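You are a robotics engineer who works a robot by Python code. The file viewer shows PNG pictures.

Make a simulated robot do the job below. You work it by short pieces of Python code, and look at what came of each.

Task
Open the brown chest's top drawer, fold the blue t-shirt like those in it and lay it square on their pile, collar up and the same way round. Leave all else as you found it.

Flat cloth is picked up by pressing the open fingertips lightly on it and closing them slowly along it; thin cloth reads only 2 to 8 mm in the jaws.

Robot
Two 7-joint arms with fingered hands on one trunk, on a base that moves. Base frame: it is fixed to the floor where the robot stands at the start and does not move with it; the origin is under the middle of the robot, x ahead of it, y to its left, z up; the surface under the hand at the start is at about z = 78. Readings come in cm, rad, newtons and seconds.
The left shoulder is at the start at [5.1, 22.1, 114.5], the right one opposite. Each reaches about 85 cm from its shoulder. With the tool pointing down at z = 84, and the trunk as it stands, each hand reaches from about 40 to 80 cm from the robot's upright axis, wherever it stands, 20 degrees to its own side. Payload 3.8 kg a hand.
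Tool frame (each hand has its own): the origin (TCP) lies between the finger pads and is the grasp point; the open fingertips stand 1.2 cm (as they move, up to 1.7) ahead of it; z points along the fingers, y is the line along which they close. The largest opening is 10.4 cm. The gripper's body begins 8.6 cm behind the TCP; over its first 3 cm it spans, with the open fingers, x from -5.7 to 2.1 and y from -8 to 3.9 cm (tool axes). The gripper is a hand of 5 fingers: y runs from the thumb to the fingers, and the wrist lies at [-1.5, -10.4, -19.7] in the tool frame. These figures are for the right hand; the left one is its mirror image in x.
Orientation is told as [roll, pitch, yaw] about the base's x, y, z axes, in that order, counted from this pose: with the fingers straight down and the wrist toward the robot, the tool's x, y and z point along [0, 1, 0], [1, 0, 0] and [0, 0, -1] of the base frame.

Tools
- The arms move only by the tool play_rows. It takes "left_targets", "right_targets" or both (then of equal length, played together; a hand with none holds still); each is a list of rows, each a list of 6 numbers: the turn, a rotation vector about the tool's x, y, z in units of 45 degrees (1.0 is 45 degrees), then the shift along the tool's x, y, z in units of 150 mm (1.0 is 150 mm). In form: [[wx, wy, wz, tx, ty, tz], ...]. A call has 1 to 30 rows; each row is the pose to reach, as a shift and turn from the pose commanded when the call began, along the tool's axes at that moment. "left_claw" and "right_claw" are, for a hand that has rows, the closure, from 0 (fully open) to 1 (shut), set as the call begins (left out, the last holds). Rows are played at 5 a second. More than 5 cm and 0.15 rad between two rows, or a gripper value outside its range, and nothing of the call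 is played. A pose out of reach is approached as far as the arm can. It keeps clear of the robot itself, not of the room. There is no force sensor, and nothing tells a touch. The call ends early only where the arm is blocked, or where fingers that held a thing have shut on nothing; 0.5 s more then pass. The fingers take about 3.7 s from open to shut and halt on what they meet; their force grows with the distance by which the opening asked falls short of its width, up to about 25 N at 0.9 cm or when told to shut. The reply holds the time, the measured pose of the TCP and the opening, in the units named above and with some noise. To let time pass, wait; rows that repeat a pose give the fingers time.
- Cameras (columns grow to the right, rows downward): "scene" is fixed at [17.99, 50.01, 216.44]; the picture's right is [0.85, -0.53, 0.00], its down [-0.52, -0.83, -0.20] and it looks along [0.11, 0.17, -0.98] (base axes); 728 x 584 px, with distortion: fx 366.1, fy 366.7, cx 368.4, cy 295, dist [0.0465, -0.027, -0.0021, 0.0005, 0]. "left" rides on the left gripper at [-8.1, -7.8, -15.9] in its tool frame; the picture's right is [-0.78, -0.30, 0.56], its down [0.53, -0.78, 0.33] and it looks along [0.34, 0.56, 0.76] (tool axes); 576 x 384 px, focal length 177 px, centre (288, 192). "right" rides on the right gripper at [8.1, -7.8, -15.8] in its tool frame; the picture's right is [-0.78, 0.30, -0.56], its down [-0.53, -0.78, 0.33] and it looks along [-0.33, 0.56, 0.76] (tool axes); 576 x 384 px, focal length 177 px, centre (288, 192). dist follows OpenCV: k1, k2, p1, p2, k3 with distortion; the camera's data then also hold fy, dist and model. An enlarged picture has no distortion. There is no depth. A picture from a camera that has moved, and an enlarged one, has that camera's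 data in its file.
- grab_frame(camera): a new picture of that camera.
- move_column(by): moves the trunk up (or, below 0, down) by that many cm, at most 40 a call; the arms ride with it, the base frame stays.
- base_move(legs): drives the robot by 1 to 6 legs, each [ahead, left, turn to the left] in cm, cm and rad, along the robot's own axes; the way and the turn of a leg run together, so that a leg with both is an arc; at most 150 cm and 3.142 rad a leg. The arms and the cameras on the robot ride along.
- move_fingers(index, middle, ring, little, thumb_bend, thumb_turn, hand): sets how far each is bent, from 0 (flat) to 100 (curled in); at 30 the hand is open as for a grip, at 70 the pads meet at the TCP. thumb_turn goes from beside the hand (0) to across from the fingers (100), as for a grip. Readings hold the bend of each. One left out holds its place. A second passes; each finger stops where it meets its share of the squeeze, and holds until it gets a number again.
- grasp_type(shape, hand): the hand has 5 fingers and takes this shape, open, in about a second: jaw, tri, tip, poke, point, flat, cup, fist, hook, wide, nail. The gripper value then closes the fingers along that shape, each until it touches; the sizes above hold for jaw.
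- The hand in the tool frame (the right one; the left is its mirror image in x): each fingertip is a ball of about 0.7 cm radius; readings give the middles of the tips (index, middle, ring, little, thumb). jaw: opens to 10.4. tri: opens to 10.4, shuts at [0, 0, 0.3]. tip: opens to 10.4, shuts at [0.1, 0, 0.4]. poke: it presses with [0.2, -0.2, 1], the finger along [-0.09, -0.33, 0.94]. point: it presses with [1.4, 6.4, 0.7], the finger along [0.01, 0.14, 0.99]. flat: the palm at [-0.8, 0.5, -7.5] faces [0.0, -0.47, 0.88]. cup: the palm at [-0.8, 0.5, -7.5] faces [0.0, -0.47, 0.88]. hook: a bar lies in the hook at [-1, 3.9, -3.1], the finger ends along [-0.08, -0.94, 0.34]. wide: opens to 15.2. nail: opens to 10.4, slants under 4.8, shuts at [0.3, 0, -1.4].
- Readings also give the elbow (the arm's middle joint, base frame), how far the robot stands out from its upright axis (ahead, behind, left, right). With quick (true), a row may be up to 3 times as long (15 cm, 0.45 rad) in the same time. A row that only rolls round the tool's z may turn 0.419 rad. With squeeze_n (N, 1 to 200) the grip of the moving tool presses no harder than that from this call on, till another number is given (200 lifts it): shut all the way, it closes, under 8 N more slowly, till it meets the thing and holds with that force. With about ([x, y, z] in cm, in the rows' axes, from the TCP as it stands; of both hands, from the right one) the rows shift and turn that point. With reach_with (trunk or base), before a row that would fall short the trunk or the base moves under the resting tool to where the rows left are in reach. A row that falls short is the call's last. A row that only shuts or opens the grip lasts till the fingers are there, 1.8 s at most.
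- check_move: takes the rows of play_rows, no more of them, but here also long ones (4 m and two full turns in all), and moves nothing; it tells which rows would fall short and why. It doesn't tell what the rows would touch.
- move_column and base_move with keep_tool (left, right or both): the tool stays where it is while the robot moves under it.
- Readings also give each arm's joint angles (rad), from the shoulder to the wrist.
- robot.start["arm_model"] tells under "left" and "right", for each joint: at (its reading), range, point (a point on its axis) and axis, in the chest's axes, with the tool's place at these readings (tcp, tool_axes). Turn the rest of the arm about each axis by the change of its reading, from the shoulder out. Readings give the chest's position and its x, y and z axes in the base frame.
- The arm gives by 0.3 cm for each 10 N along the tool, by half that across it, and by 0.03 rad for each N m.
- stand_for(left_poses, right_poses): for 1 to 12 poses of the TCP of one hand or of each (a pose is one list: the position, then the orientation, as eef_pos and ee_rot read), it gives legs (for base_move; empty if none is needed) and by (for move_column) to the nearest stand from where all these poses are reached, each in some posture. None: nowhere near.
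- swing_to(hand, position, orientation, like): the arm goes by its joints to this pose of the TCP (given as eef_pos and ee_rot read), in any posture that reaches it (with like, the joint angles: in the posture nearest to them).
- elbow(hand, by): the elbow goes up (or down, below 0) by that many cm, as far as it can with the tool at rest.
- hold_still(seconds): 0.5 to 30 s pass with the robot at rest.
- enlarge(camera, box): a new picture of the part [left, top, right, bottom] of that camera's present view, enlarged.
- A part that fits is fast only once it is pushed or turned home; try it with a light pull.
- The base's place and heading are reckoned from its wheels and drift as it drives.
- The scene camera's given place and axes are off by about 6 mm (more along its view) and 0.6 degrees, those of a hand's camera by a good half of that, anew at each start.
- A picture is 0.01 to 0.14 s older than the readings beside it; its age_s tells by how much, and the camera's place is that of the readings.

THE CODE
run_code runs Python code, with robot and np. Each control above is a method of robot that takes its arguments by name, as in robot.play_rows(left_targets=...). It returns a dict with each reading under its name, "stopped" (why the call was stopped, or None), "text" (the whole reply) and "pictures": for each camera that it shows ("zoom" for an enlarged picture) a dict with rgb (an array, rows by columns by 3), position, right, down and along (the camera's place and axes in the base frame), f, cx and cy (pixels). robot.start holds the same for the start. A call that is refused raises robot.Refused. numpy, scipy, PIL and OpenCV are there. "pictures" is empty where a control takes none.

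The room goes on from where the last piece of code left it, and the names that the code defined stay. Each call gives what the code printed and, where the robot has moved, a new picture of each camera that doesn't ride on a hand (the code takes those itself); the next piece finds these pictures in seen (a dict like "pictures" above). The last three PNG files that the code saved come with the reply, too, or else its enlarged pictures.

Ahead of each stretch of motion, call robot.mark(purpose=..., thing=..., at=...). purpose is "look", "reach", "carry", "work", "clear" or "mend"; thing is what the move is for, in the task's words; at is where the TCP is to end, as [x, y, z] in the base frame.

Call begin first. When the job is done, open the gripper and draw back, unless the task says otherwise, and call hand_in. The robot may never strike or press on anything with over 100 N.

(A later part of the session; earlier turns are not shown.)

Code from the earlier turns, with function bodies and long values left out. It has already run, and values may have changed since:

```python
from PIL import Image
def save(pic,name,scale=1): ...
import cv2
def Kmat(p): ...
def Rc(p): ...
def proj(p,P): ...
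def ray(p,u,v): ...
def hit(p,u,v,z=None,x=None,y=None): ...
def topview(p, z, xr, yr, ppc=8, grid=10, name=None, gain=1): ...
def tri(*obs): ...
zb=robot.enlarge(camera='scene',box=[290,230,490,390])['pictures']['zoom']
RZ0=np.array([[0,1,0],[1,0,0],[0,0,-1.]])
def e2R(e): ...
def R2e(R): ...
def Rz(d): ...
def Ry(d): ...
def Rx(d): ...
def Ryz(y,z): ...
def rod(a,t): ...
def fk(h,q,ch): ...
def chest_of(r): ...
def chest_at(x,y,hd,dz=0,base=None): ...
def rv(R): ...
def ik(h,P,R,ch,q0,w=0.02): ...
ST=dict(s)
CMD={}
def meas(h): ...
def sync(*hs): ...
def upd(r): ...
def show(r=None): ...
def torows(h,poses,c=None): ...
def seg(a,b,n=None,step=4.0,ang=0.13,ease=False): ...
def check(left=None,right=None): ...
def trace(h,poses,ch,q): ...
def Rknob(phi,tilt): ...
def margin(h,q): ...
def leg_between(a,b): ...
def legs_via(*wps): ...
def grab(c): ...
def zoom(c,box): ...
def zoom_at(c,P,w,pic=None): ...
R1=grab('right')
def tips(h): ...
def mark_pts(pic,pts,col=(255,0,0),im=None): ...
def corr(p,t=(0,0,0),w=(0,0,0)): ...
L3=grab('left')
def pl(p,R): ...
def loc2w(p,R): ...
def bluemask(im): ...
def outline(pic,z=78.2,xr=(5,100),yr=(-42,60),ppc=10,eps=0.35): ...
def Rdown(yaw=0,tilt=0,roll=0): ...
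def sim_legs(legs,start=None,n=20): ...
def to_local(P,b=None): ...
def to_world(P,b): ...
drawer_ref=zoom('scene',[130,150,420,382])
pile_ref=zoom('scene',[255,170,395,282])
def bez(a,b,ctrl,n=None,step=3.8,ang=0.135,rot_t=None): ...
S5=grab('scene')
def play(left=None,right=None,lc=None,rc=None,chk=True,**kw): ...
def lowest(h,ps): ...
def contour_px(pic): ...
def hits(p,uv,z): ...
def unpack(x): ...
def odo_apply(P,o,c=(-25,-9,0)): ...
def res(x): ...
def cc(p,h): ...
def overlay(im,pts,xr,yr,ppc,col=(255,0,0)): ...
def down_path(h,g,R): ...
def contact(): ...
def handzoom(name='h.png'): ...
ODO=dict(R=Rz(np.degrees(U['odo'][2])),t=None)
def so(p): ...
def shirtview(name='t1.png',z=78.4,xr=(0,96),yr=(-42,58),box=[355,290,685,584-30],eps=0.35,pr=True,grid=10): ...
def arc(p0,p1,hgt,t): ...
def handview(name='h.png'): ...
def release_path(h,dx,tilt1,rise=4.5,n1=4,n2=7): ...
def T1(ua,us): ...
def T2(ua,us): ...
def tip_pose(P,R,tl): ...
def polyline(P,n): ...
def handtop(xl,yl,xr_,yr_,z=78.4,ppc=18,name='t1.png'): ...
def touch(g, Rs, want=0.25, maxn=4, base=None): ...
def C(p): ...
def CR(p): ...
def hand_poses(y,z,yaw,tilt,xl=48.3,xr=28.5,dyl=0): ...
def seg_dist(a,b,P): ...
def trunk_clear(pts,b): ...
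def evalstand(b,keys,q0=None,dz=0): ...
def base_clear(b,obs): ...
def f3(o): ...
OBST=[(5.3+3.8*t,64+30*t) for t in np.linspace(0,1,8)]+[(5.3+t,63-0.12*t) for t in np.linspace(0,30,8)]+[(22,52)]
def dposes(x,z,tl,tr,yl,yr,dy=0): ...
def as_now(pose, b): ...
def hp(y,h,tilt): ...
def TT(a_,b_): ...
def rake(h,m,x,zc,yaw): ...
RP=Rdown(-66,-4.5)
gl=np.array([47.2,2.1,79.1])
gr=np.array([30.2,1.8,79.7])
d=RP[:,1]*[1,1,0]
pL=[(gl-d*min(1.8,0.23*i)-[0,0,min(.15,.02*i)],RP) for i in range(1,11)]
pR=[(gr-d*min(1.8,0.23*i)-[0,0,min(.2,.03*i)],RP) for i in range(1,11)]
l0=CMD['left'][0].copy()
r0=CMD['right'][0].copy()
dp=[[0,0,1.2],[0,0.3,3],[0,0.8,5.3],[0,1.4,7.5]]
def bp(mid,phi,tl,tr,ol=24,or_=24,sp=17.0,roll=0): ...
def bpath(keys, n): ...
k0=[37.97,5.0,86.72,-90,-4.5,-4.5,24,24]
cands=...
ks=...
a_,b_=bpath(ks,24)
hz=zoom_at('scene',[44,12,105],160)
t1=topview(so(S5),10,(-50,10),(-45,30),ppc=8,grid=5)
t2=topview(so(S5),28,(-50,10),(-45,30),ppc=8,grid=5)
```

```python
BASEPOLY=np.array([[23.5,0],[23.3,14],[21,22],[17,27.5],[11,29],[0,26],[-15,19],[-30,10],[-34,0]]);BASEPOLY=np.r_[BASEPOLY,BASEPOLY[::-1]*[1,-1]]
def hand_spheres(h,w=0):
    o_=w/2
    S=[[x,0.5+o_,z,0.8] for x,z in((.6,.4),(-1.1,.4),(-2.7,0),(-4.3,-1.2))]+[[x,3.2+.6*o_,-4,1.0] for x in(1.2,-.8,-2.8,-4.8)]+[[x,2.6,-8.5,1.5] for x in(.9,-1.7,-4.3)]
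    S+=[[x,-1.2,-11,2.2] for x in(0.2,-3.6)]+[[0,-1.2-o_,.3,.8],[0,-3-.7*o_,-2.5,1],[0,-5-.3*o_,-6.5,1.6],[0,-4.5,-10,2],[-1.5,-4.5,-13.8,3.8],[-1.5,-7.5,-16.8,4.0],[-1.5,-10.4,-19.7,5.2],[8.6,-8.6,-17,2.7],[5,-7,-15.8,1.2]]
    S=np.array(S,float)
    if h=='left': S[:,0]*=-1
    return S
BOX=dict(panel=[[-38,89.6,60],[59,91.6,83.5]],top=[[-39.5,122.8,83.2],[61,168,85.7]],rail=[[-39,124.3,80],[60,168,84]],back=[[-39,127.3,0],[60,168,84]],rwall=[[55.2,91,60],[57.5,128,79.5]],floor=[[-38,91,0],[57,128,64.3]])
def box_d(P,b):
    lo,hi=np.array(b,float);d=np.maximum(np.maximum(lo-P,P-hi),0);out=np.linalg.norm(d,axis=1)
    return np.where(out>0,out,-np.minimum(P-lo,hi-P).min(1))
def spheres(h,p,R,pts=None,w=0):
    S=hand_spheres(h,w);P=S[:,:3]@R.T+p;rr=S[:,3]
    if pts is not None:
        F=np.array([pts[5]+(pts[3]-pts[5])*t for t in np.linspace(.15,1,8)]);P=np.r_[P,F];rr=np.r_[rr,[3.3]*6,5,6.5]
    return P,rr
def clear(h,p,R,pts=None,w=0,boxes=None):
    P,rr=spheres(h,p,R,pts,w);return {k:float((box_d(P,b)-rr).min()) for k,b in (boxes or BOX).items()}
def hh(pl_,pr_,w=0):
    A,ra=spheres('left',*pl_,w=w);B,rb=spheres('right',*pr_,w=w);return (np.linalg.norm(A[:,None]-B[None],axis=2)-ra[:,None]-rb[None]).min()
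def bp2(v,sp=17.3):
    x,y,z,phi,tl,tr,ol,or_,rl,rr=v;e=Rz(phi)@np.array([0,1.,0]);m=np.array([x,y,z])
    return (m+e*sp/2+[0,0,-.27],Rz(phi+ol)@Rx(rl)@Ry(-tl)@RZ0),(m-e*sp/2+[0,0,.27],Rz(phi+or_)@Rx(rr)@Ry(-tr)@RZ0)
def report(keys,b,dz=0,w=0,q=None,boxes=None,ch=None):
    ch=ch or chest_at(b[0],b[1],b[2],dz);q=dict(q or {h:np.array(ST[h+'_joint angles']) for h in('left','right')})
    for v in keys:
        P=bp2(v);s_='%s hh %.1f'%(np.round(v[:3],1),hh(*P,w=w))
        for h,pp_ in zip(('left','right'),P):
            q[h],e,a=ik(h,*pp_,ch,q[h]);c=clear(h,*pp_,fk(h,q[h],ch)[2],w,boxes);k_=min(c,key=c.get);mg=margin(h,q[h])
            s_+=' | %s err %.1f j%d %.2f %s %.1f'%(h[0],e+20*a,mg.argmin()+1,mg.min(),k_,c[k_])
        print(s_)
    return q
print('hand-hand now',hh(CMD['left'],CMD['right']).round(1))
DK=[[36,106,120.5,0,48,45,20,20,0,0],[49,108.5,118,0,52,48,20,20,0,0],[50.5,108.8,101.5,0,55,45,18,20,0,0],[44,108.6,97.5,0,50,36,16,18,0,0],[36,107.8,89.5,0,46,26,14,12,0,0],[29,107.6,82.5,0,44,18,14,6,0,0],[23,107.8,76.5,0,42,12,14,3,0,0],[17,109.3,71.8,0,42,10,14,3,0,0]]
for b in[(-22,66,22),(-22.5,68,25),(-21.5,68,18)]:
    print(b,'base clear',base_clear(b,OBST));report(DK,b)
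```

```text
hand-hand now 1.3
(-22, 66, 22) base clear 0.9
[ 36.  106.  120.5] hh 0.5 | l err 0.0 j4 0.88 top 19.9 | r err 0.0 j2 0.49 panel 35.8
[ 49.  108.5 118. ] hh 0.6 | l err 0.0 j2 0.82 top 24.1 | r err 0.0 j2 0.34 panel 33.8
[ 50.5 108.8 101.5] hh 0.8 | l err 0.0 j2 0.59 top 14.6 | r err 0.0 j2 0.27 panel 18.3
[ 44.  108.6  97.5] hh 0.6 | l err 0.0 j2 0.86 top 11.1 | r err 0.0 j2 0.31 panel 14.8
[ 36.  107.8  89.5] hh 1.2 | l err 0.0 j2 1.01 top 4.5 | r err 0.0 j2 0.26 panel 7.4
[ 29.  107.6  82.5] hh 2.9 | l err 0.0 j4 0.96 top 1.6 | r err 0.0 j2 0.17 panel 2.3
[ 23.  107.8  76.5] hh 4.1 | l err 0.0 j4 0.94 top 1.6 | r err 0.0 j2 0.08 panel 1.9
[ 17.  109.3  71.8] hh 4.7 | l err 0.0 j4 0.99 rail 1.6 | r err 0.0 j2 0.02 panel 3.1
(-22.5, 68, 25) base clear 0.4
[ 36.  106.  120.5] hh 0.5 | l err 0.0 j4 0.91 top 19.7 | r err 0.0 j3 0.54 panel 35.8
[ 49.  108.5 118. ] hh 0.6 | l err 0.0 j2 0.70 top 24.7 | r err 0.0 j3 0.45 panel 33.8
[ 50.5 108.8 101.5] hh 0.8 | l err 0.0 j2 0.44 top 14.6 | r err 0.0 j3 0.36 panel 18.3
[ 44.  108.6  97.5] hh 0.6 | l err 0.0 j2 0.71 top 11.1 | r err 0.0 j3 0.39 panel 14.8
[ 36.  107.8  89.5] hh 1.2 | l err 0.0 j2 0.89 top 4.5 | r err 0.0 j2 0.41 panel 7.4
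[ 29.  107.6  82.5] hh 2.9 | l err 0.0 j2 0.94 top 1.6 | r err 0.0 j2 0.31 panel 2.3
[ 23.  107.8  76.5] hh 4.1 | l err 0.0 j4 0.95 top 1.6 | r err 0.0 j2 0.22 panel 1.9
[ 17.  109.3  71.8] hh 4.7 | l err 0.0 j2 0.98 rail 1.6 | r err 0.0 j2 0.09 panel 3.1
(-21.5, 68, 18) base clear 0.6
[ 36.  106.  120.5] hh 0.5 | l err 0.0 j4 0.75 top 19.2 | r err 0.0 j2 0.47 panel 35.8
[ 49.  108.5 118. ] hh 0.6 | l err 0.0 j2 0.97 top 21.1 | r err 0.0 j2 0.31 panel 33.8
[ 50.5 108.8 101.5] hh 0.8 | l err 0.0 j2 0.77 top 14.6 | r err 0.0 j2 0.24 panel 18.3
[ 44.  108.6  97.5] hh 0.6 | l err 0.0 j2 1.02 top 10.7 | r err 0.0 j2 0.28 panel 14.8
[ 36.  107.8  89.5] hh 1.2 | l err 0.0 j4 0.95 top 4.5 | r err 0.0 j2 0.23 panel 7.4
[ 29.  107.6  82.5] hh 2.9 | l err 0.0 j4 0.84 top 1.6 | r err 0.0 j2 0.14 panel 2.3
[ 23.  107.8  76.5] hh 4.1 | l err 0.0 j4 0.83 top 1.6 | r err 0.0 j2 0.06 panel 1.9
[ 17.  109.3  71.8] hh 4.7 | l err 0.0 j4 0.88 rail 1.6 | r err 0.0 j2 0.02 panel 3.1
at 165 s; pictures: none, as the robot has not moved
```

```python
qn={h:np.array(ST[h+'_joint angles']) for h in('left','right')}
for hd in(16,22,28):
  for y in(61,64,66):
    x=-18.
    while base_clear((x,y,hd),OBST)<2.8: x-=.25
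    for dz in(0,-7):
        ch=chest_at(x,y,hd,dz);q=dict(qn);row=[]
        for i in(0,2,4,7):
            P=bp2(DK[i])
            for h,pp_ in zip(('left','right'),P):
                q[h],e,a=ik(h,*pp_,ch,q[h])
                if i in(2,7): row.append('%s%d e%.1f q2 %.2f q4 %.2f'%(h[0],i,e+20*a,q[h][1],q[h][3]))
        corner=to_world([16,13,78],[x,y,np.radians(hd)])
        print((x,y,hd),dz,row[0],'|',row[1],'|',row[3],'corner',corner[:2].round(1))
```

```text
(-21.5, 61, 16) 0 l2 e0.0 q2 0.45 q4 0.75 | r2 e4.2 q2 -0.38 q4 0.37 | r7 e6.5 q2 -0.38 q4 0.93 corner [-9.7 77.9]
(-21.5, 61, 16) -7 l2 e0.0 q2 0.53 q4 0.84 | r2 e3.8 q2 -0.38 q4 0.38 | r7 e5.3 q2 -0.38 q4 1.05 corner [-9.7 77.9]
(-22.25, 64, 16) 0 l2 e0.0 q2 0.39 q4 0.83 | r2 e1.9 q2 -0.38 q4 0.32 | r7 e3.6 q2 -0.38 q4 0.92 corner [-10.5  80.9]
(-22.25, 64, 16) -7 l2 e0.0 q2 0.49 q4 0.91 | r2 e1.5 q2 -0.38 q4 0.33 | r7 e2.4 q2 -0.38 q4 1.04 corner [-10.5  80.9]
(-22.75, 66, 16) 0 l2 e0.0 q2 0.37 q4 0.87 | r2 e0.4 q2 -0.38 q4 0.29 | r7 e1.7 q2 -0.38 q4 0.91 corner [-11.   82.9]
(-22.75, 66, 16) -7 l2 e0.0 q2 0.48 q4 0.94 | r2 e0.1 q2 -0.38 q4 0.31 | r7 e0.5 q2 -0.38 q4 1.04 corner [-11.   82.9]
(-22.25, 61, 22) 0 l2 e0.5 q2 0.18 q4 0.20 | r2 e1.7 q2 -0.38 q4 0.21 | r7 e3.8 q2 -0.38 q4 0.84 corner [-12.3  79. ]
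(-22.25, 61, 22) -7 l2 e0.0 q2 0.29 q4 0.42 | r2 e1.3 q2 -0.38 q4 0.22 | r7 e2.4 q2 -0.38 q4 0.95 corner [-12.3  79. ]
(-23.25, 64, 22) 0 l2 e0.0 q2 0.14 q4 0.27 | r2 e0.0 q2 -0.30 q4 0.36 | r7 e0.9 q2 -0.38 q4 0.82 corner [-13.3  82. ]
(-23.25, 64, 22) -7 l2 e0.0 q2 0.23 q4 0.51 | r2 e0.0 q2 -0.26 q4 0.45 | r7 e0.0 q2 -0.38 q4 0.98 corner [-13.3  82. ]
(-24.25, 66, 22) 0 l2 e0.1 q2 0.07 q4 0.22 | r2 e0.0 q2 -0.19 q4 0.55 | r7 e0.0 q2 -0.38 q4 0.89 corner [-14.3  84. ]
(-24.25, 66, 22) -7 l2 e0.0 q2 0.17 q4 0.49 | r2 e0.0 q2 -0.16 q4 0.60 | r7 e0.0 q2 -0.38 q4 1.10 corner [-14.3  84. ]
(-23.25, 61, 28) 0 l2 e4.1 q2 0.02 q4 0.19 | r2 e0.0 q2 -0.23 q4 0.38 | r7 e1.1 q2 -0.38 q4 0.73 corner [-15.2  80. ]
(-23.25, 61, 28) -7 l2 e3.2 q2 0.05 q4 0.19 | r2 e0.0 q2 -0.19 q4 0.46 | r7 e0.0 q2 -0.38 q4 0.89 corner [-15.2  80. ]
(-24.75, 64, 28) 0 l2 e4.1 q2 -0.06 q4 0.19 | r2 e0.0 q2 -0.08 q4 0.64 | r7 e0.0 q2 -0.37 q4 0.87 corner [-16.7  83. ]
(-24.75, 64, 28) -7 l2 e3.3 q2 -0.02 q4 0.19 | r2 e0.0 q2 -0.04 q4 0.68 | r7 e0.0 q2 -0.30 q4 1.09 corner [-16.7  83. ]
(-25.0, 66, 28) 0 l2 e3.5 q2 -0.01 q4 0.20 | r2 e0.0 q2 0.02 q4 0.79 | r7 e0.0 q2 -0.29 q4 1.02 corner [-17.  85.]
(-25.0, 66, 28) -7 l2 e2.6 q2 -0.06 q4 0.19 | r2 e0.0 q2 0.05 q4 0.83 | r7 e0.0 q2 -0.23 q4 1.21 corner [-17.  85.]
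at 165 s; pictures: none, as the robot has not moved
```

```python
def true2odo(b):
    p=ODO['R'].T@(np.array([b[0],b[1],0.])-ODO['t']);return (p[0],p[1],b[2]-np.degrees(np.arctan2(ODO['R'][1,0],ODO['R'][0,0])))
D_=true2odo((-24.8,65.3,20.5));print(D_,ODO['t'])
OBS=[tuple((ODO['R'].T@(np.array([o_[0],o_[1],0])-ODO['t']))[:2]) for o_ in OBST]
legs=legs_via((-26,36,-2),D_);path=sim_legs(legs);print(legs)
cl=[base_clear([p[0],p[1],np.degrees(p[2])],OBS) for p in path];print(cl)
assert min(cl)>3
robot.mark(purpose='carry',thing='folded blue t-shirt',at=[17,117,71.5])
r=upd(robot.base_move(legs=legs));sync();show()
Lp,Rp=handview()
Sd=grab('scene');hz=zoom_at('scene',(meas('left')[0]+meas('right')[0])/2,150,Sd)
qz=so(hz);Image.fromarray(mark_pts(qz,list(tips('left'))+list(tips('right'))+[meas(h)[0]+meas(h)[1]@np.array([8.1*sg,-7.8,-15.8]) for h,sg in(('left',-1),('right',1))])).resize((1092,871),Image.LANCZOS).save('h2.png')
```

```text
(np.float64(-25.375812253691088), np.float64(64.33387110159265), np.float64(20.152798236019077)) [0.96519524 1.12108187 0.        ]
[[-18.104335951344485, 8.646031348862326, 0.2880934149601134], [5.117896490317034, 28.05505416565666, 0.3866392677485248]]
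[8.7, 9.1, 9.7, 9.7, 8.8, 8.1, 7.5, 7.2, 7.0, 6.7, 6.4, 6.1, 6.1, 6.4, 7.0, 7.7, 8.3, 8.9, 9.4, 10.1, 9.5, 9.1, 8.8, 8.3, 7.9, 7.4, 7.4, 7.3, 7.2, 7.1, 6.9, 6.7, 6.5, 6.2, 6.0, 5.7, 5.3, 4.9, 4.5, 4.1]
t 173.8 stopped stopped in leg 2: the robot was blocked; the commanded pose is now the measured one base [-24.26, 53.07, 0.188] trunk [-22.3, 23.3]
  left [31.96, 78.77, 120.14] [-0.005, -0.731, 0.096] w 0.0 err [0. 0. 0.] elbow [-7.31, 100.08, 111.62] q [1.475, 0.883, -0.88, 2.075, 0.545, -1.253, 0.939]
  right [26.6, 62.63, 120.66] [-0.003, -0.735, 0.097] w 0.0 err [0. 0. 0.] elbow [4.3, 26.91, 135.89] q [2.618, 0.4, -1.922, 2.079, 0.934, -1.447, 1.845]
at 177 s; pictures: scene, h.png, h2.png
```

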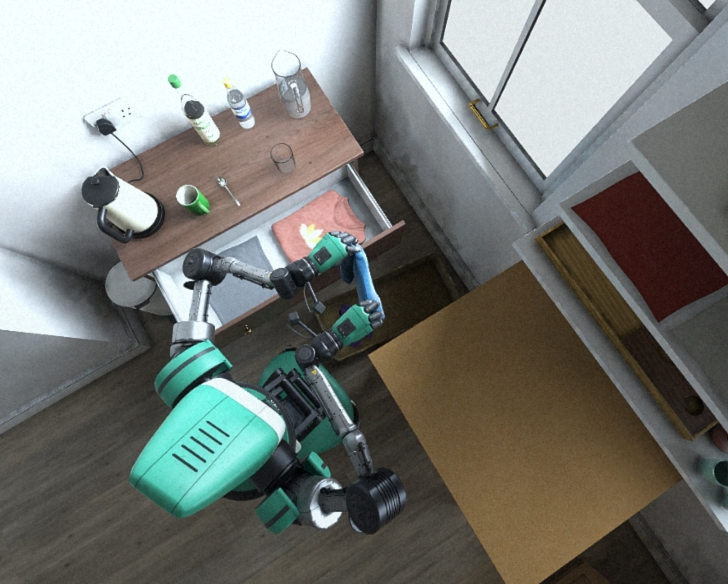

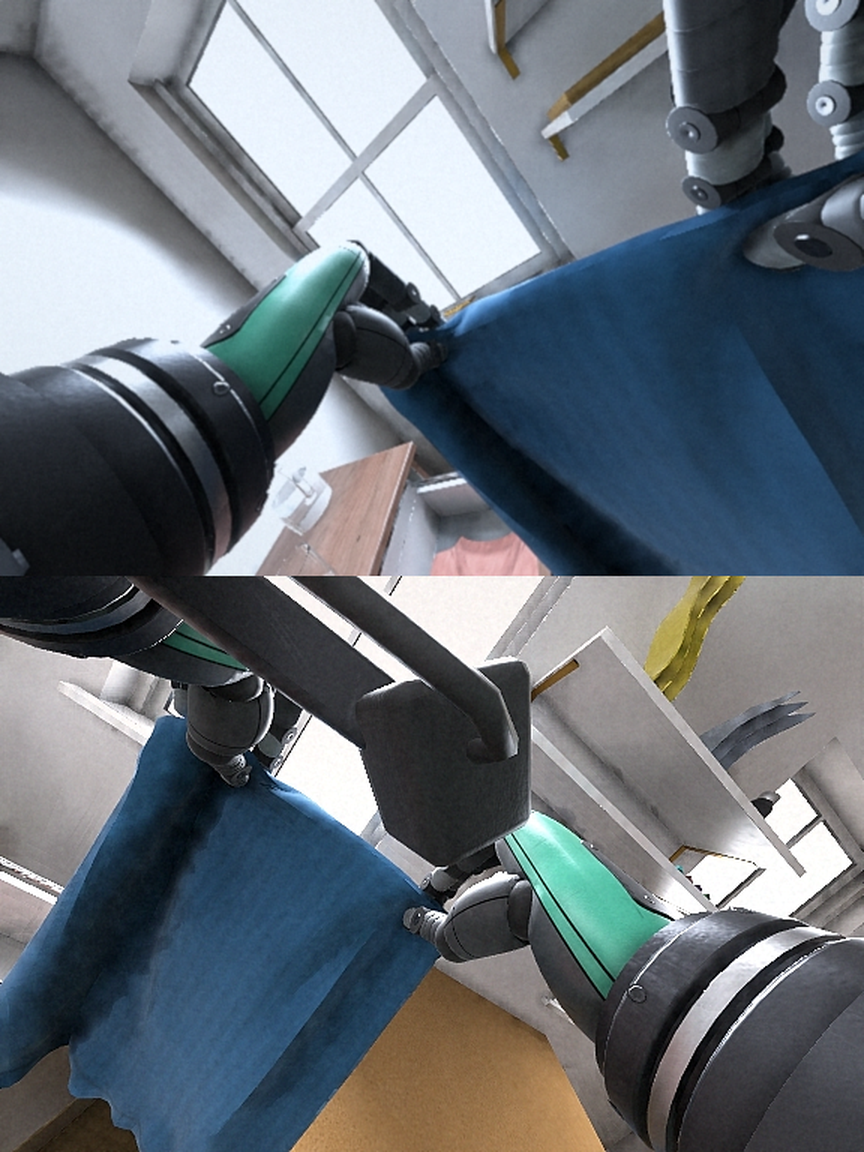

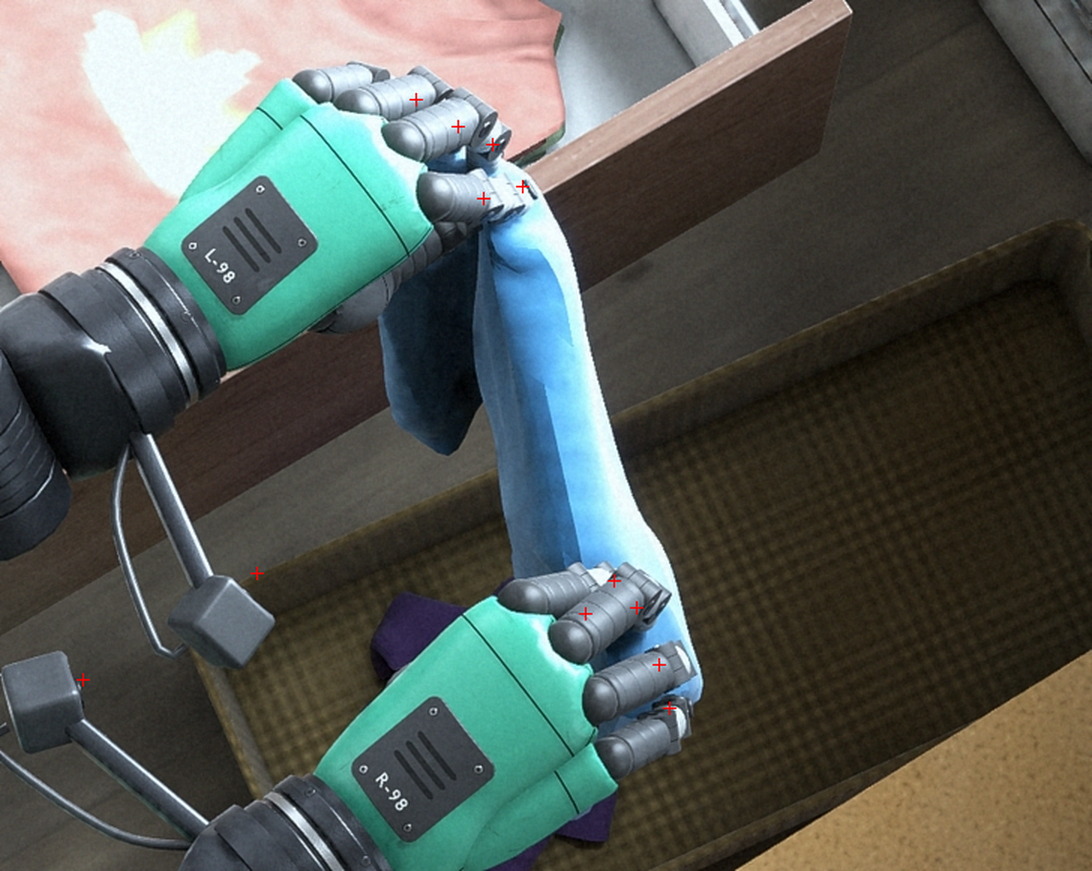

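```python
print(r['text'])
zb2=zoom('scene',[200,270,420,446]);save(zb2,'h.png',1.5)
zd3=zoom('scene',[130,150,420,382])
a_=drawer_ref['rgb'].astype(float).mean(2);b_=zd3['rgb'].astype(float).mean(2);b_*=np.median(a_[:150])/np.median(b_[:150])
Image.fromarray(np.clip(np.stack([a_,b_,b_],-1)*1.4,0,255).astype('uint8')).resize((1092,871),Image.LANCZOS).save('h2.png')
im=topview(so(zb2),25,(-60,30),(15,105),ppc=10,grid=10,gain=1.6)
b=ST['robot x, y, heading'];poly=to_world(np.c_[BASEPOLY,np.zeros(len(BASEPOLY))],b)
cv2.polylines(im,[np.c_[(105-poly[:,1])*10,(30-poly[:,0])*10].astype('int32')],True,(255,0,0),1);Image.fromarray(im).save('t1.png')
```

```text
clock: 173.8
left_eef_pos: [31.96, 78.77, 120.14]
left_ee_rot: [-0.005, -0.731, 0.096]
left_grip_width: 0.0
left_shape: jaw
left_bend: [68.0, 70.0, 71.0, 72.0, 67.0, 100.0]
left_fingertips: [[-0.63, 0.34, 0.49], [1.46, 0.44, 0.62], [2.77, 0.09, 0.05], [4.25, 0.17, -1.23], [0.2, -1.28, 0.37]]
left_joint angles: [1.475, 0.883, -0.88, 2.075, 0.545, -1.253, 0.939]
left_elbow: [-7.31, 100.08, 111.62]
right_eef_pos: [26.6, 62.63, 120.66]
right_ee_rot: [-0.003, -0.735, 0.097]
right_grip_width: 0.0
right_shape: jaw
right_bend: [67.0, 70.0, 71.0, 72.0, 67.0, 99.0]
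right_fingertips: [[0.64, 0.57, 0.51], [-0.65, 0.55, 0.54], [-2.78, 0.1, 0.11], [-4.37, 0.24, -1.25], [0.47, -1.24, 0.32]]
right_joint angles: [2.618, 0.4, -1.922, 2.079, 0.934, -1.447, 1.845]
right_elbow: [4.3, 26.91, 135.89]
trunk travel left (down, up): [-22.3, 23.3]
robot x, y, heading: [-24.26, 53.07, 0.188]
stands out: [62.0, 32.0, 51.0, 37.0]
chest position: [-22.99, 53.39, 115.08]
chest axes: [[0.9727, 0.182, -0.1437], [-0.1842, 0.9829, -0.0021], [0.1409, 0.0285, 0.9896]]
stopped in leg 2: the robot was blocked; the commanded pose is now the measured one
at 177 s; pictures: h.png, h2.png, t1.png
```

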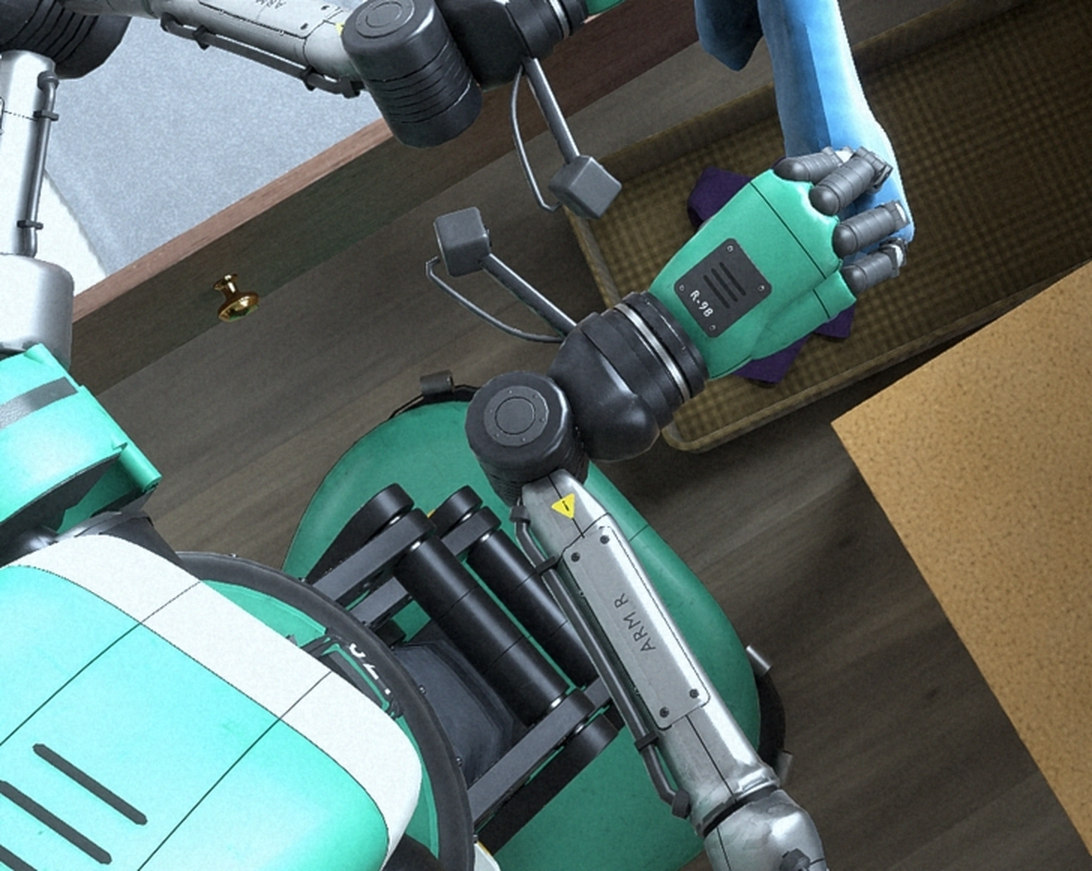

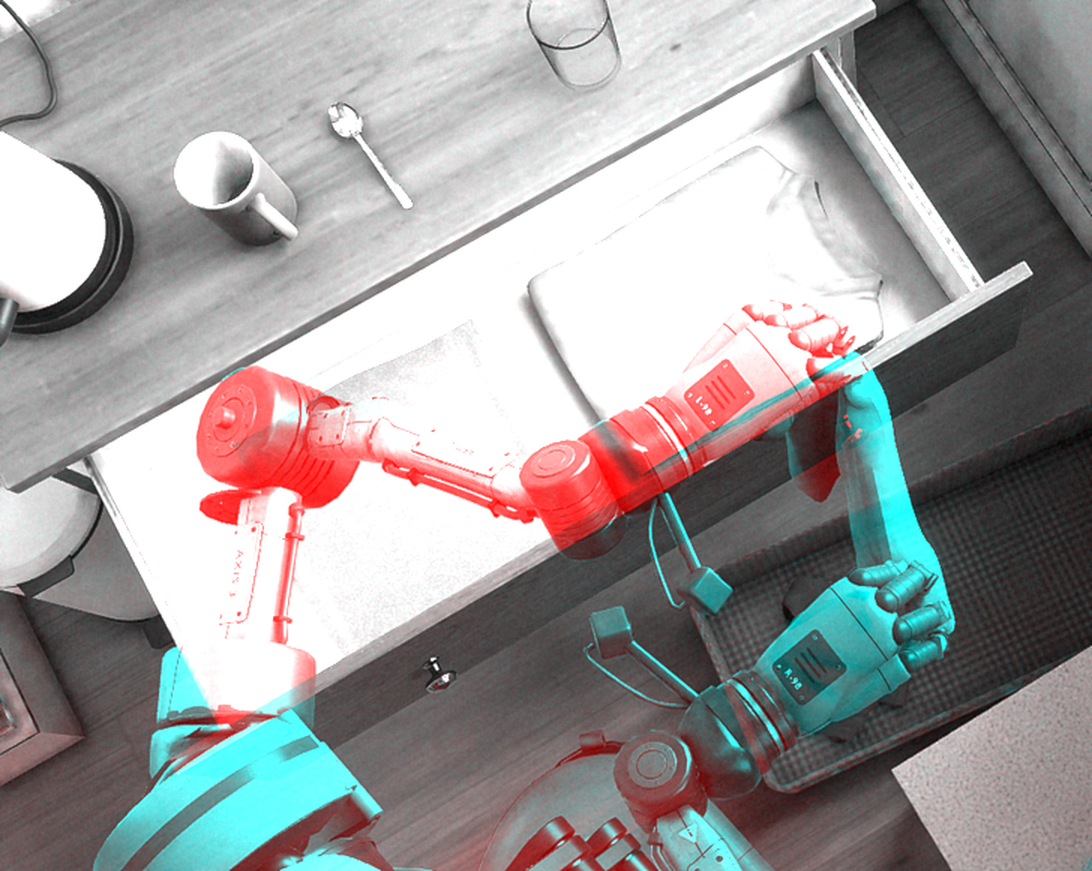

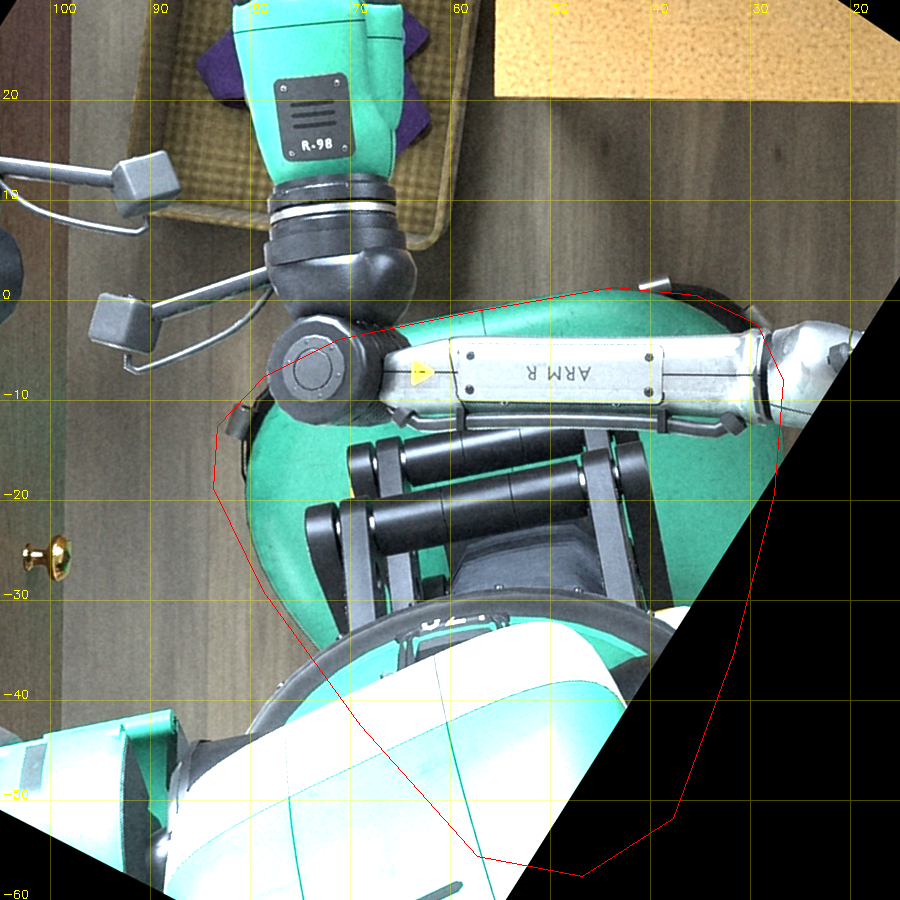

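```python
rz=zoom('right',[0,250,200,384]);save(rz,'h.png',1.8)
sz=zoom('scene',[325,245,395,301]);im=np.clip((sz['rgb']/255.)**0.7*255,0,255).astype('uint8');Image.fromarray(im).resize((1092,871),Image.LANCZOS).save('h2.png')
mid=(meas('left')[0]+meas('right')[0])/2;e=meas('left')[0]-meas('right')[0];e[2]=0;e/=np.linalg.norm(e);nrm=np.array([e[1],-e[0],0])
def planeview(p,off,ur=(-22,22),zr=(72,125),ppc=12):
    us=np.arange(ur[1],ur[0],-1/ppc);zs=np.arange(zr[1],zr[0],-1/ppc);Z,Uu=np.meshgrid(zs,us,indexing='ij')
    P=(mid*[1,1,0]+nrm*off)+Uu[...,None]*e+Z[...,None]*np.array([0,0,1.])
    uv=np.nan_to_num(proj(p,P),nan=-10).astype('float32');im=cv2.remap(np.ascontiguousarray(p['rgb'].astype('uint8')),uv[...,0],uv[...,1],cv2.INTER_CUBIC)
    for z in range(75,125,5): cv2.line(im,(0,int((zr[1]-z)*ppc)),(40,int((zr[1]-z)*ppc)),(255,255,0),1);cv2.putText(im,str(z),(42,int((zr[1]-z)*ppc)+4),0,.4,(255,255,0),1)
    return im
Image.fromarray(np.concatenate([planeview(cc(Rp,'right'),0),planeview(cc(Lp,'left'),0)],1)).save('t1.png')
for z in(80,84,88): print(z,hit(so(hz),448/1.5,453/1.5,z=z).round(1))
```

```text
80 [27.9 79.9 80. ]
84 [27.6 79.  84. ]
88 [27.3 78.1 88. ]
at 177 s; pictures: h.png, h2.png, t1.png
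```

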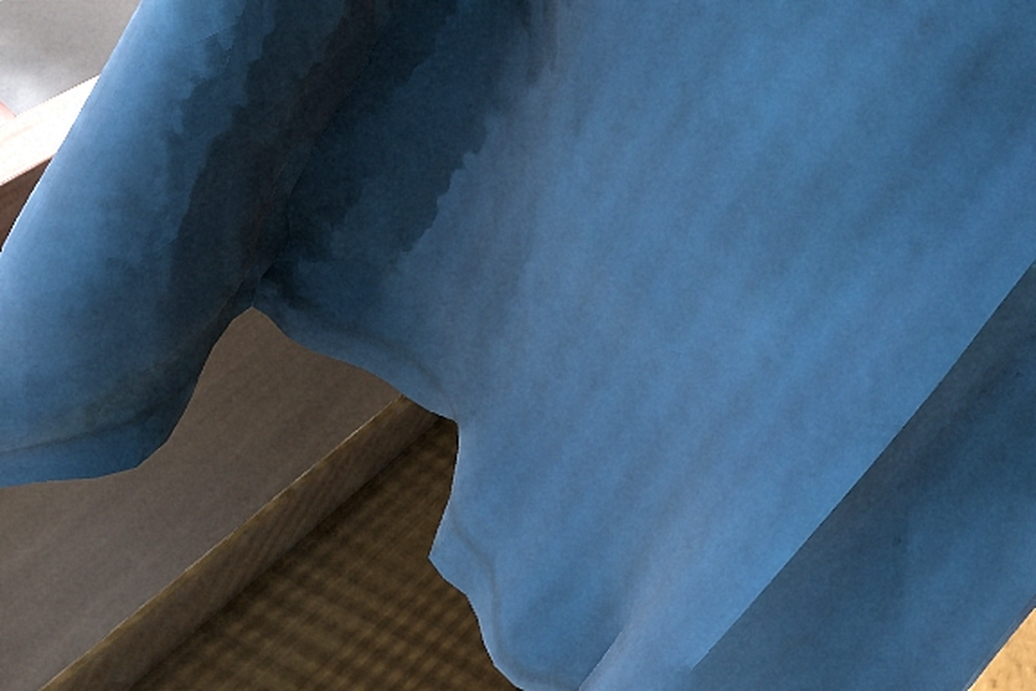

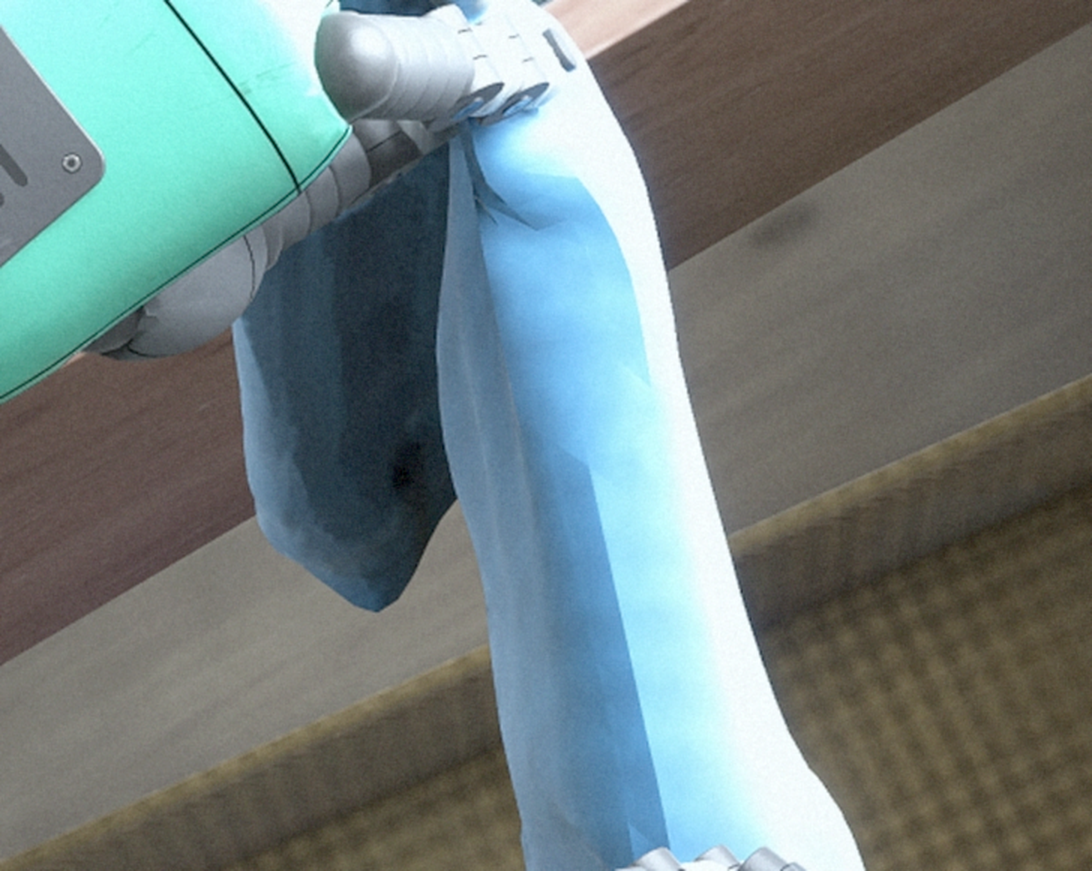

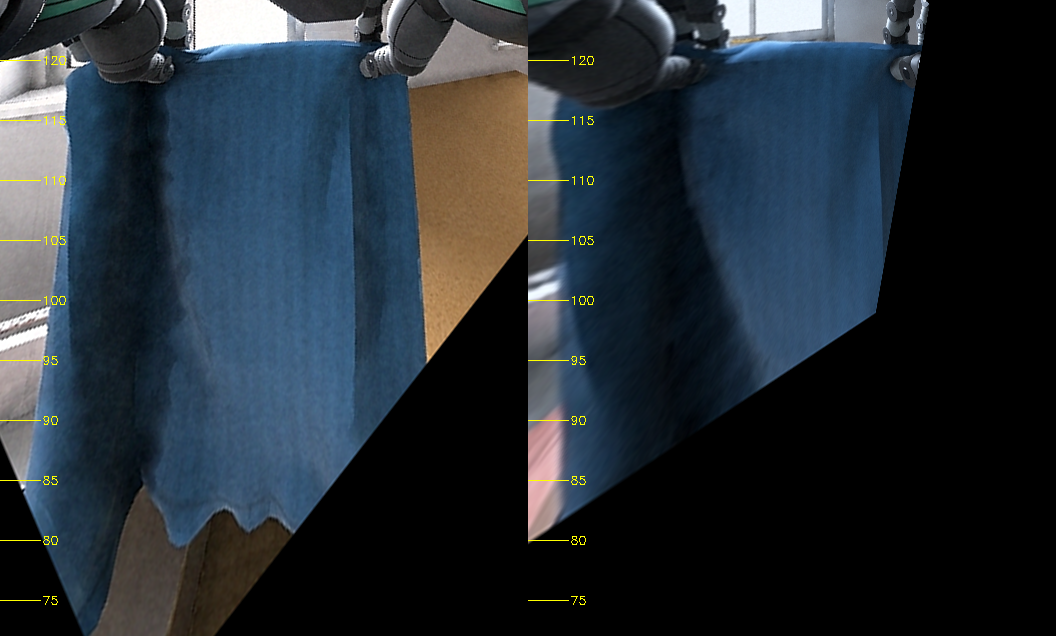

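```python
for a_ in[(135,467),(170,440),(60,480)]:
    for b_ in[(375,610),(262,525),(455,500)]:
        print(a_,b_,tri((cc(rz,'right'),a_[0]/1.8,a_[1]/1.8),(so(sz),b_[0]/1.5,b_[1]/1.5)))
print('notch',tri((cc(rz,'right'),252/1.8,308/1.8),(so(sz),480/1.5,450/1.5)))
print('panel top edge seen by right cam',hit(cc(rz,'right'),100/1.8,77/1.8,y=90.4),hit(cc(rz,'right'),0,120/1.8,y=90.4),hit(cc(rz,'right'),50/1.8,158/1.8,y=88.5))
```

```text
(135, 467) (375, 610) (array([27.09, 78.11, 88.63]), array([0.04, 0.04]))
(135, 467) (262, 525) (array([25.62, 78.76, 92.3 ]), array([1.53, 1.53]))
(135, 467) (455, 500) (array([30.84, 80.66, 80.55]), array([0.62, 0.62]))
(170, 440) (375, 610) (array([26.97, 77.72, 90.19]), array([0.07, 0.07]))
(170, 440) (262, 525) (array([25.52, 78.39, 93.72]), array([1.55, 1.55]))
(170, 440) (455, 500) (array([30.63, 80.15, 82.58]), array([0.65, 0.65]))
(60, 480) (375, 610) (array([27.17, 78.9 , 87.2 ]), array([0.41, 0.41]))
(60, 480) (262, 525) (array([25.84, 79.65, 90.4 ]), array([1.14, 1.14]))
(60, 480) (455, 500) (array([31.07, 81.74, 78.39]), array([0.08, 0.08]))
notch (array([31.3 , 80.01, 87.41]), array([0.36, 0.36]))
panel top edge seen by right cam [38.67691353 90.4        81.9940884 ] [36.22710158 90.4        82.55003522] [35.7300235  88.5        82.60444469]
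at 177 s; pictures: none, as the robot has not moved
```

```python
def shift(a,b,box):
    l,t,r_,bt=box;A=cv2.GaussianBlur(a['rgb'][t:bt,l:r_].astype('float32').mean(2),(0,0),1.2);B=cv2.GaussianBlur(b['rgb'][t:bt,l:r_].astype('float32').mean(2),(0,0),1.2)
    W=np.eye(2,3,dtype='float32');c,W=cv2.findTransformECC(A,B,W,cv2.MOTION_TRANSLATION);return W[:,2].round(2),round(c,3)
zbn=zoom('scene',[290,230,490,390]);pn=zoom('scene',[255,170,395,282])
print('px per cm',zbn['f']/200,pn['f']/150)
print('basket far corner',shift(zb,zbn,(480,60,600,180)),'near corner',shift(zb,zbn,(160,455,230,490)),'table corner',shift(zb,zbn,(270,420,340,490)))
print('drawer back corner',shift(pile_ref,pn,(330,10,520,160)),'chest',shift(pile_ref,pn,(60,0,260,110)))
print('knob',shift(drawer_ref,zd3,(270,430,315,470)))
Image.fromarray(np.clip(np.concatenate([zb['rgb'],zbn['rgb']],0)*1.3,0,255).astype('uint8')).save('h.png')
full=zoom('scene',[0,230,400,550]);Image.fromarray(np.clip(full['rgb']*1.3,0,255).astype('uint8')).resize((1092,871),Image.LANCZOS).save('h2.png')
Image.fromarray(np.concatenate([L3['rgb'],R1['rgb']],0).astype('uint8')).resize((864,1152),Image.LANCZOS).save('h3.png')
```

```text
px per cm 6.6754999999999995 12.734
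basket far corner (array([0.28, 0.33], dtype=float32), 0.952) near corner (array([ 0.37, -1.6 ], dtype=float32), 0.924) table corner (array([-0.12, -0.18], dtype=float32), 0.996)
drawer back corner (array([-0.07,  0.02], dtype=float32), 0.999) chest (array([0.02, 0.02], dtype=float32), 0.997)
knob (array([-0.05,  0.02], dtype=float32), 0.975)
at 177 s; pictures: h.png, h2.png, h3.png
```

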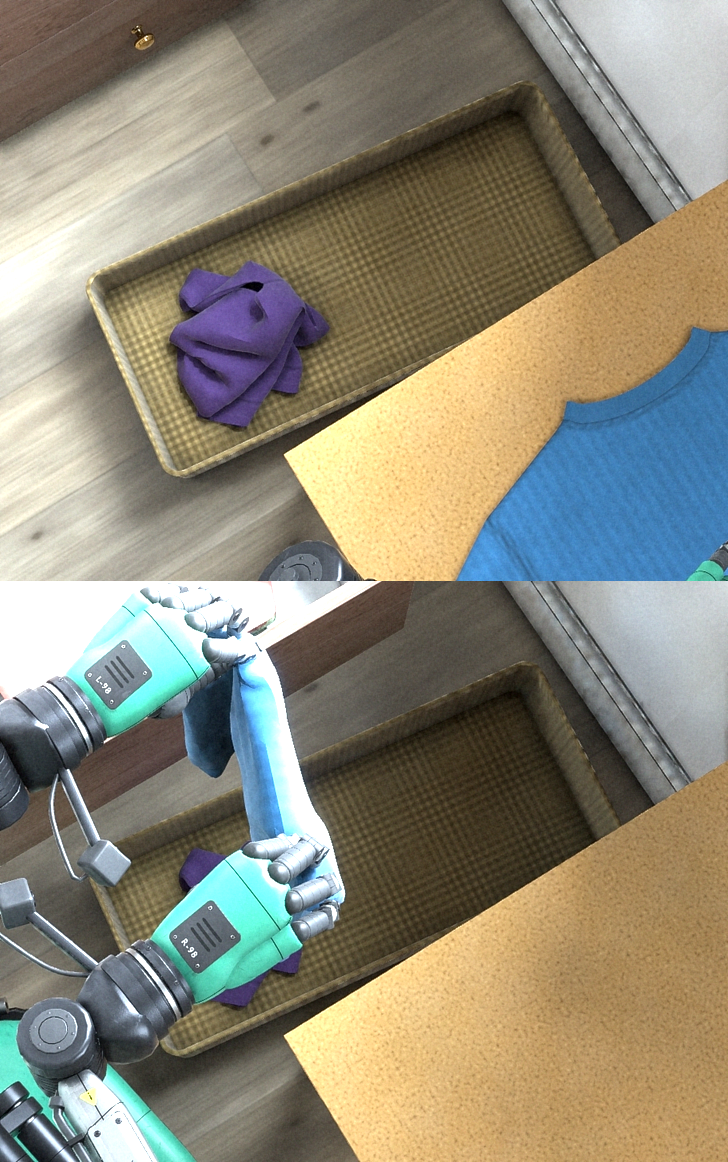

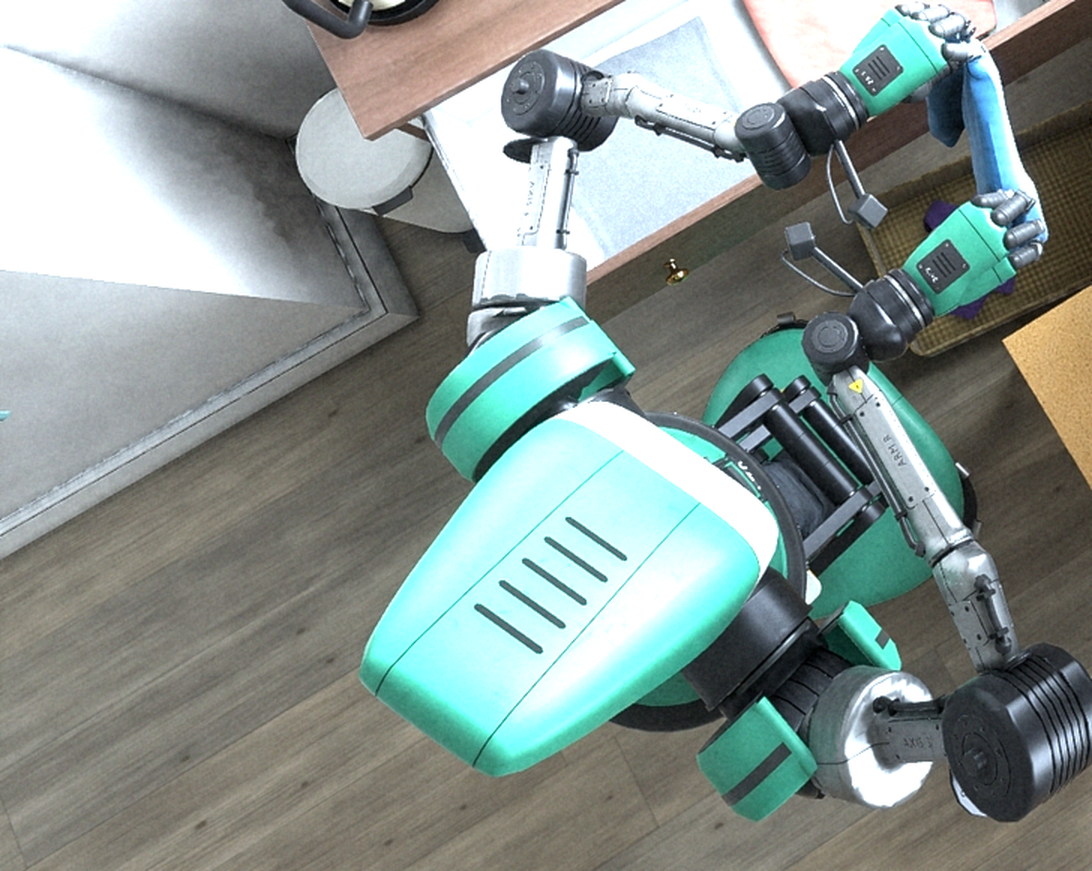

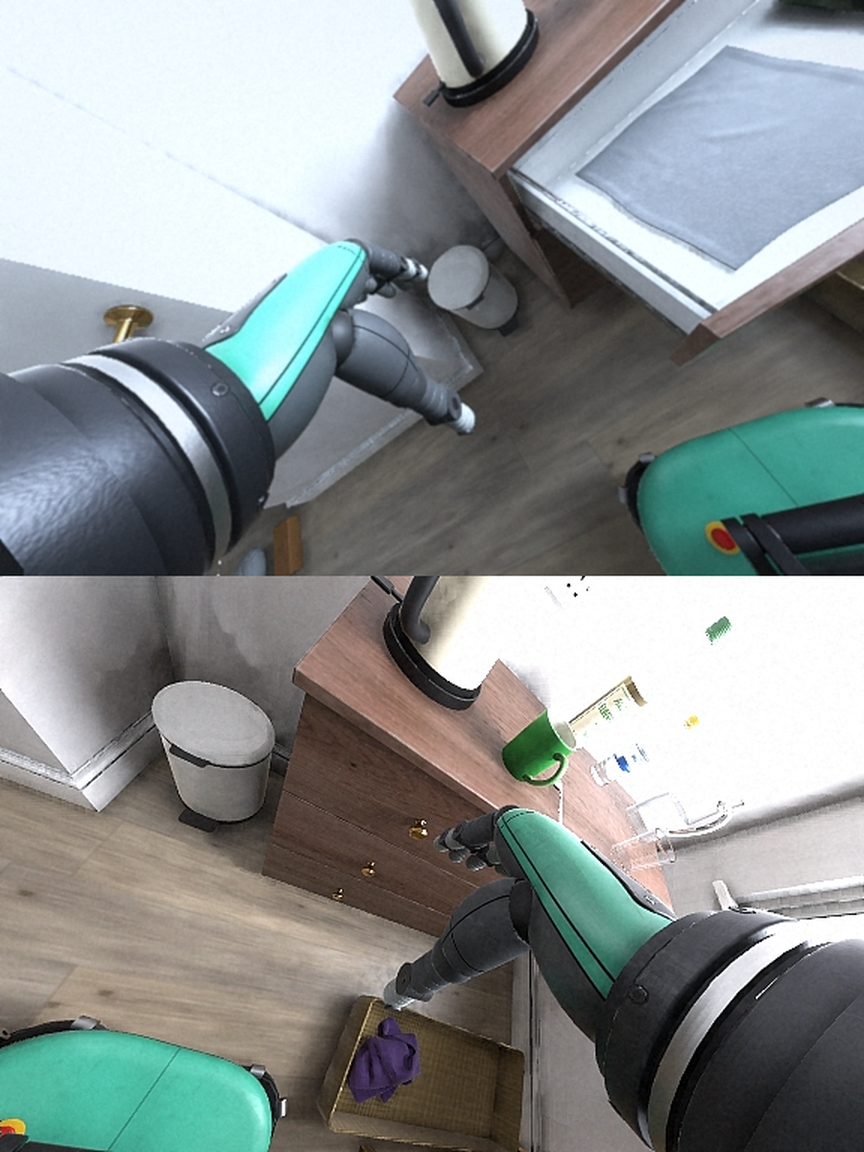

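```python
print('basket long rim',shift(zb,zbn,(215,405,300,470)),'short rim',shift(zb,zbn,(100,340,140,400)),'far rim',shift(zb,zbn,(330,110,470,190)))
print('basket corners',tri((cc(R1,'right'),325/1.5,(1133-576)/1.5),(C(zb),175,478)),tri((cc(R1,'right'),361/1.5,(996-576)/1.5),(C(zb),88,278)))
for tl,tr in((45,45),(52,35),(55,30),(58,28),(30,55)):
    print(tl,tr,[(ol,or_,round(hh(*bp2([0,0,0,0,tl,tr,ol,or_,0,0])),1)) for ol,or_ in((24,24),(12,24),(12,12),(5,15),(0,15),(0,24),(0,0))])
for b in[(-26.5,65.5,18),(-27.3,66,17),(-27.3,66,20)]:
    for dz in(0,-7):
        ch=chest_at(*b,dz);q=dict(qn);row=[]
        for v in(DK[0],[49.5,108.8,101.8,0,58,48,14,20,0,0],DK[4],DK[7]):
            for h,pp_ in zip(('left','right'),bp2(v)):
                q[h],e_,a_=ik(h,*pp_,ch,q[h]);row.append('%s e%.1f q2 %.2f q4 %.2f'%(h[0],e_+20*a_,q[h][1],q[h][3]))
        print(b,dz,row[2],'|',row[3],'|',row[7])
```

```text
basket long rim (array([-0.08, -0.56], dtype=float32), 0.936) short rim (array([-13.88, -33.08], dtype=float32), 0.983) far rim (array([0.32, 0.05], dtype=float32), 0.972)
basket corners (array([ 5.16, 62.27, 14.53]), array([0.7, 0.7])) (array([ 8.96, 96.51,  5.95]), array([1.38, 1.38]))
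45 45 [(24, 24, np.float64(1.6)), (12, 24, np.float64(0.8)), (12, 12, np.float64(-1.8)), (5, 15, np.float64(-1.1)), (0, 15, np.float64(-0.0)), (0, 24, np.float64(3.0)), (0, 0, np.float64(-4.9))]
52 35 [(24, 24, np.float64(2.5)), (12, 24, np.float64(2.0)), (12, 12, np.float64(0.7)), (5, 15, np.float64(1.3)), (0, 15, np.float64(2.1)), (0, 24, np.float64(4.2)), (0, 0, np.float64(0.7))]
55 30 [(24, 24, np.float64(3.9)), (12, 24, np.float64(3.7)), (12, 12, np.float64(2.9)), (5, 15, np.float64(3.4)), (0, 15, np.float64(4.1)), (0, 24, np.float64(5.7)), (0, 0, np.float64(3.4))]
58 28 [(24, 24, np.float64(4.5)), (12, 24, np.float64(5.0)), (12, 12, np.float64(4.4)), (5, 15, np.float64(4.8)), (0, 15, np.float64(5.5)), (0, 24, np.float64(6.8)), (0, 0, np.float64(5.0))]
30 55 [(24, 24, np.float64(3.5)), (12, 24, np.float64(5.9)), (12, 12, np.float64(4.3)), (5, 15, np.float64(4.3)), (0, 15, np.float64(4.6)), (0, 24, np.float64(6.7)), (0, 0, np.float64(2.3))]
(-26.5, 65.5, 18) 0 l e0.3 q2 0.19 q4 0.21 | r e1.9 q2 -0.38 q4 0.20 | r e1.4 q2 -0.38 q4 0.80
(-26.5, 65.5, 18) -7 l e0.0 q2 0.30 q4 0.48 | r e1.4 q2 -0.38 q4 0.20 | r e0.0 q2 -0.38 q4 0.92
(-27.3, 66, 17) 0 l e0.5 q2 0.19 q4 0.20 | r e2.6 q2 -0.38 q4 0.20 | r e1.5 q2 -0.38 q4 0.79
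(-27.3, 66, 17) -7 l e0.0 q2 0.29 q4 0.44 | r e2.2 q2 -0.38 q4 0.20 | r e0.1 q2 -0.38 q4 0.91
(-27.3, 66, 20) 0 l e1.8 q2 0.11 q4 0.19 | r e1.2 q2 -0.35 q4 0.20 | r e0.1 q2 -0.38 q4 0.75
(-27.3, 66, 20) -7 l e0.8 q2 0.15 q4 0.20 | r e0.8 q2 -0.34 q4 0.20 | r e0.0 q2 -0.38 q4 0.98
at 177 s; pictures: none, as the robot has not moved
```

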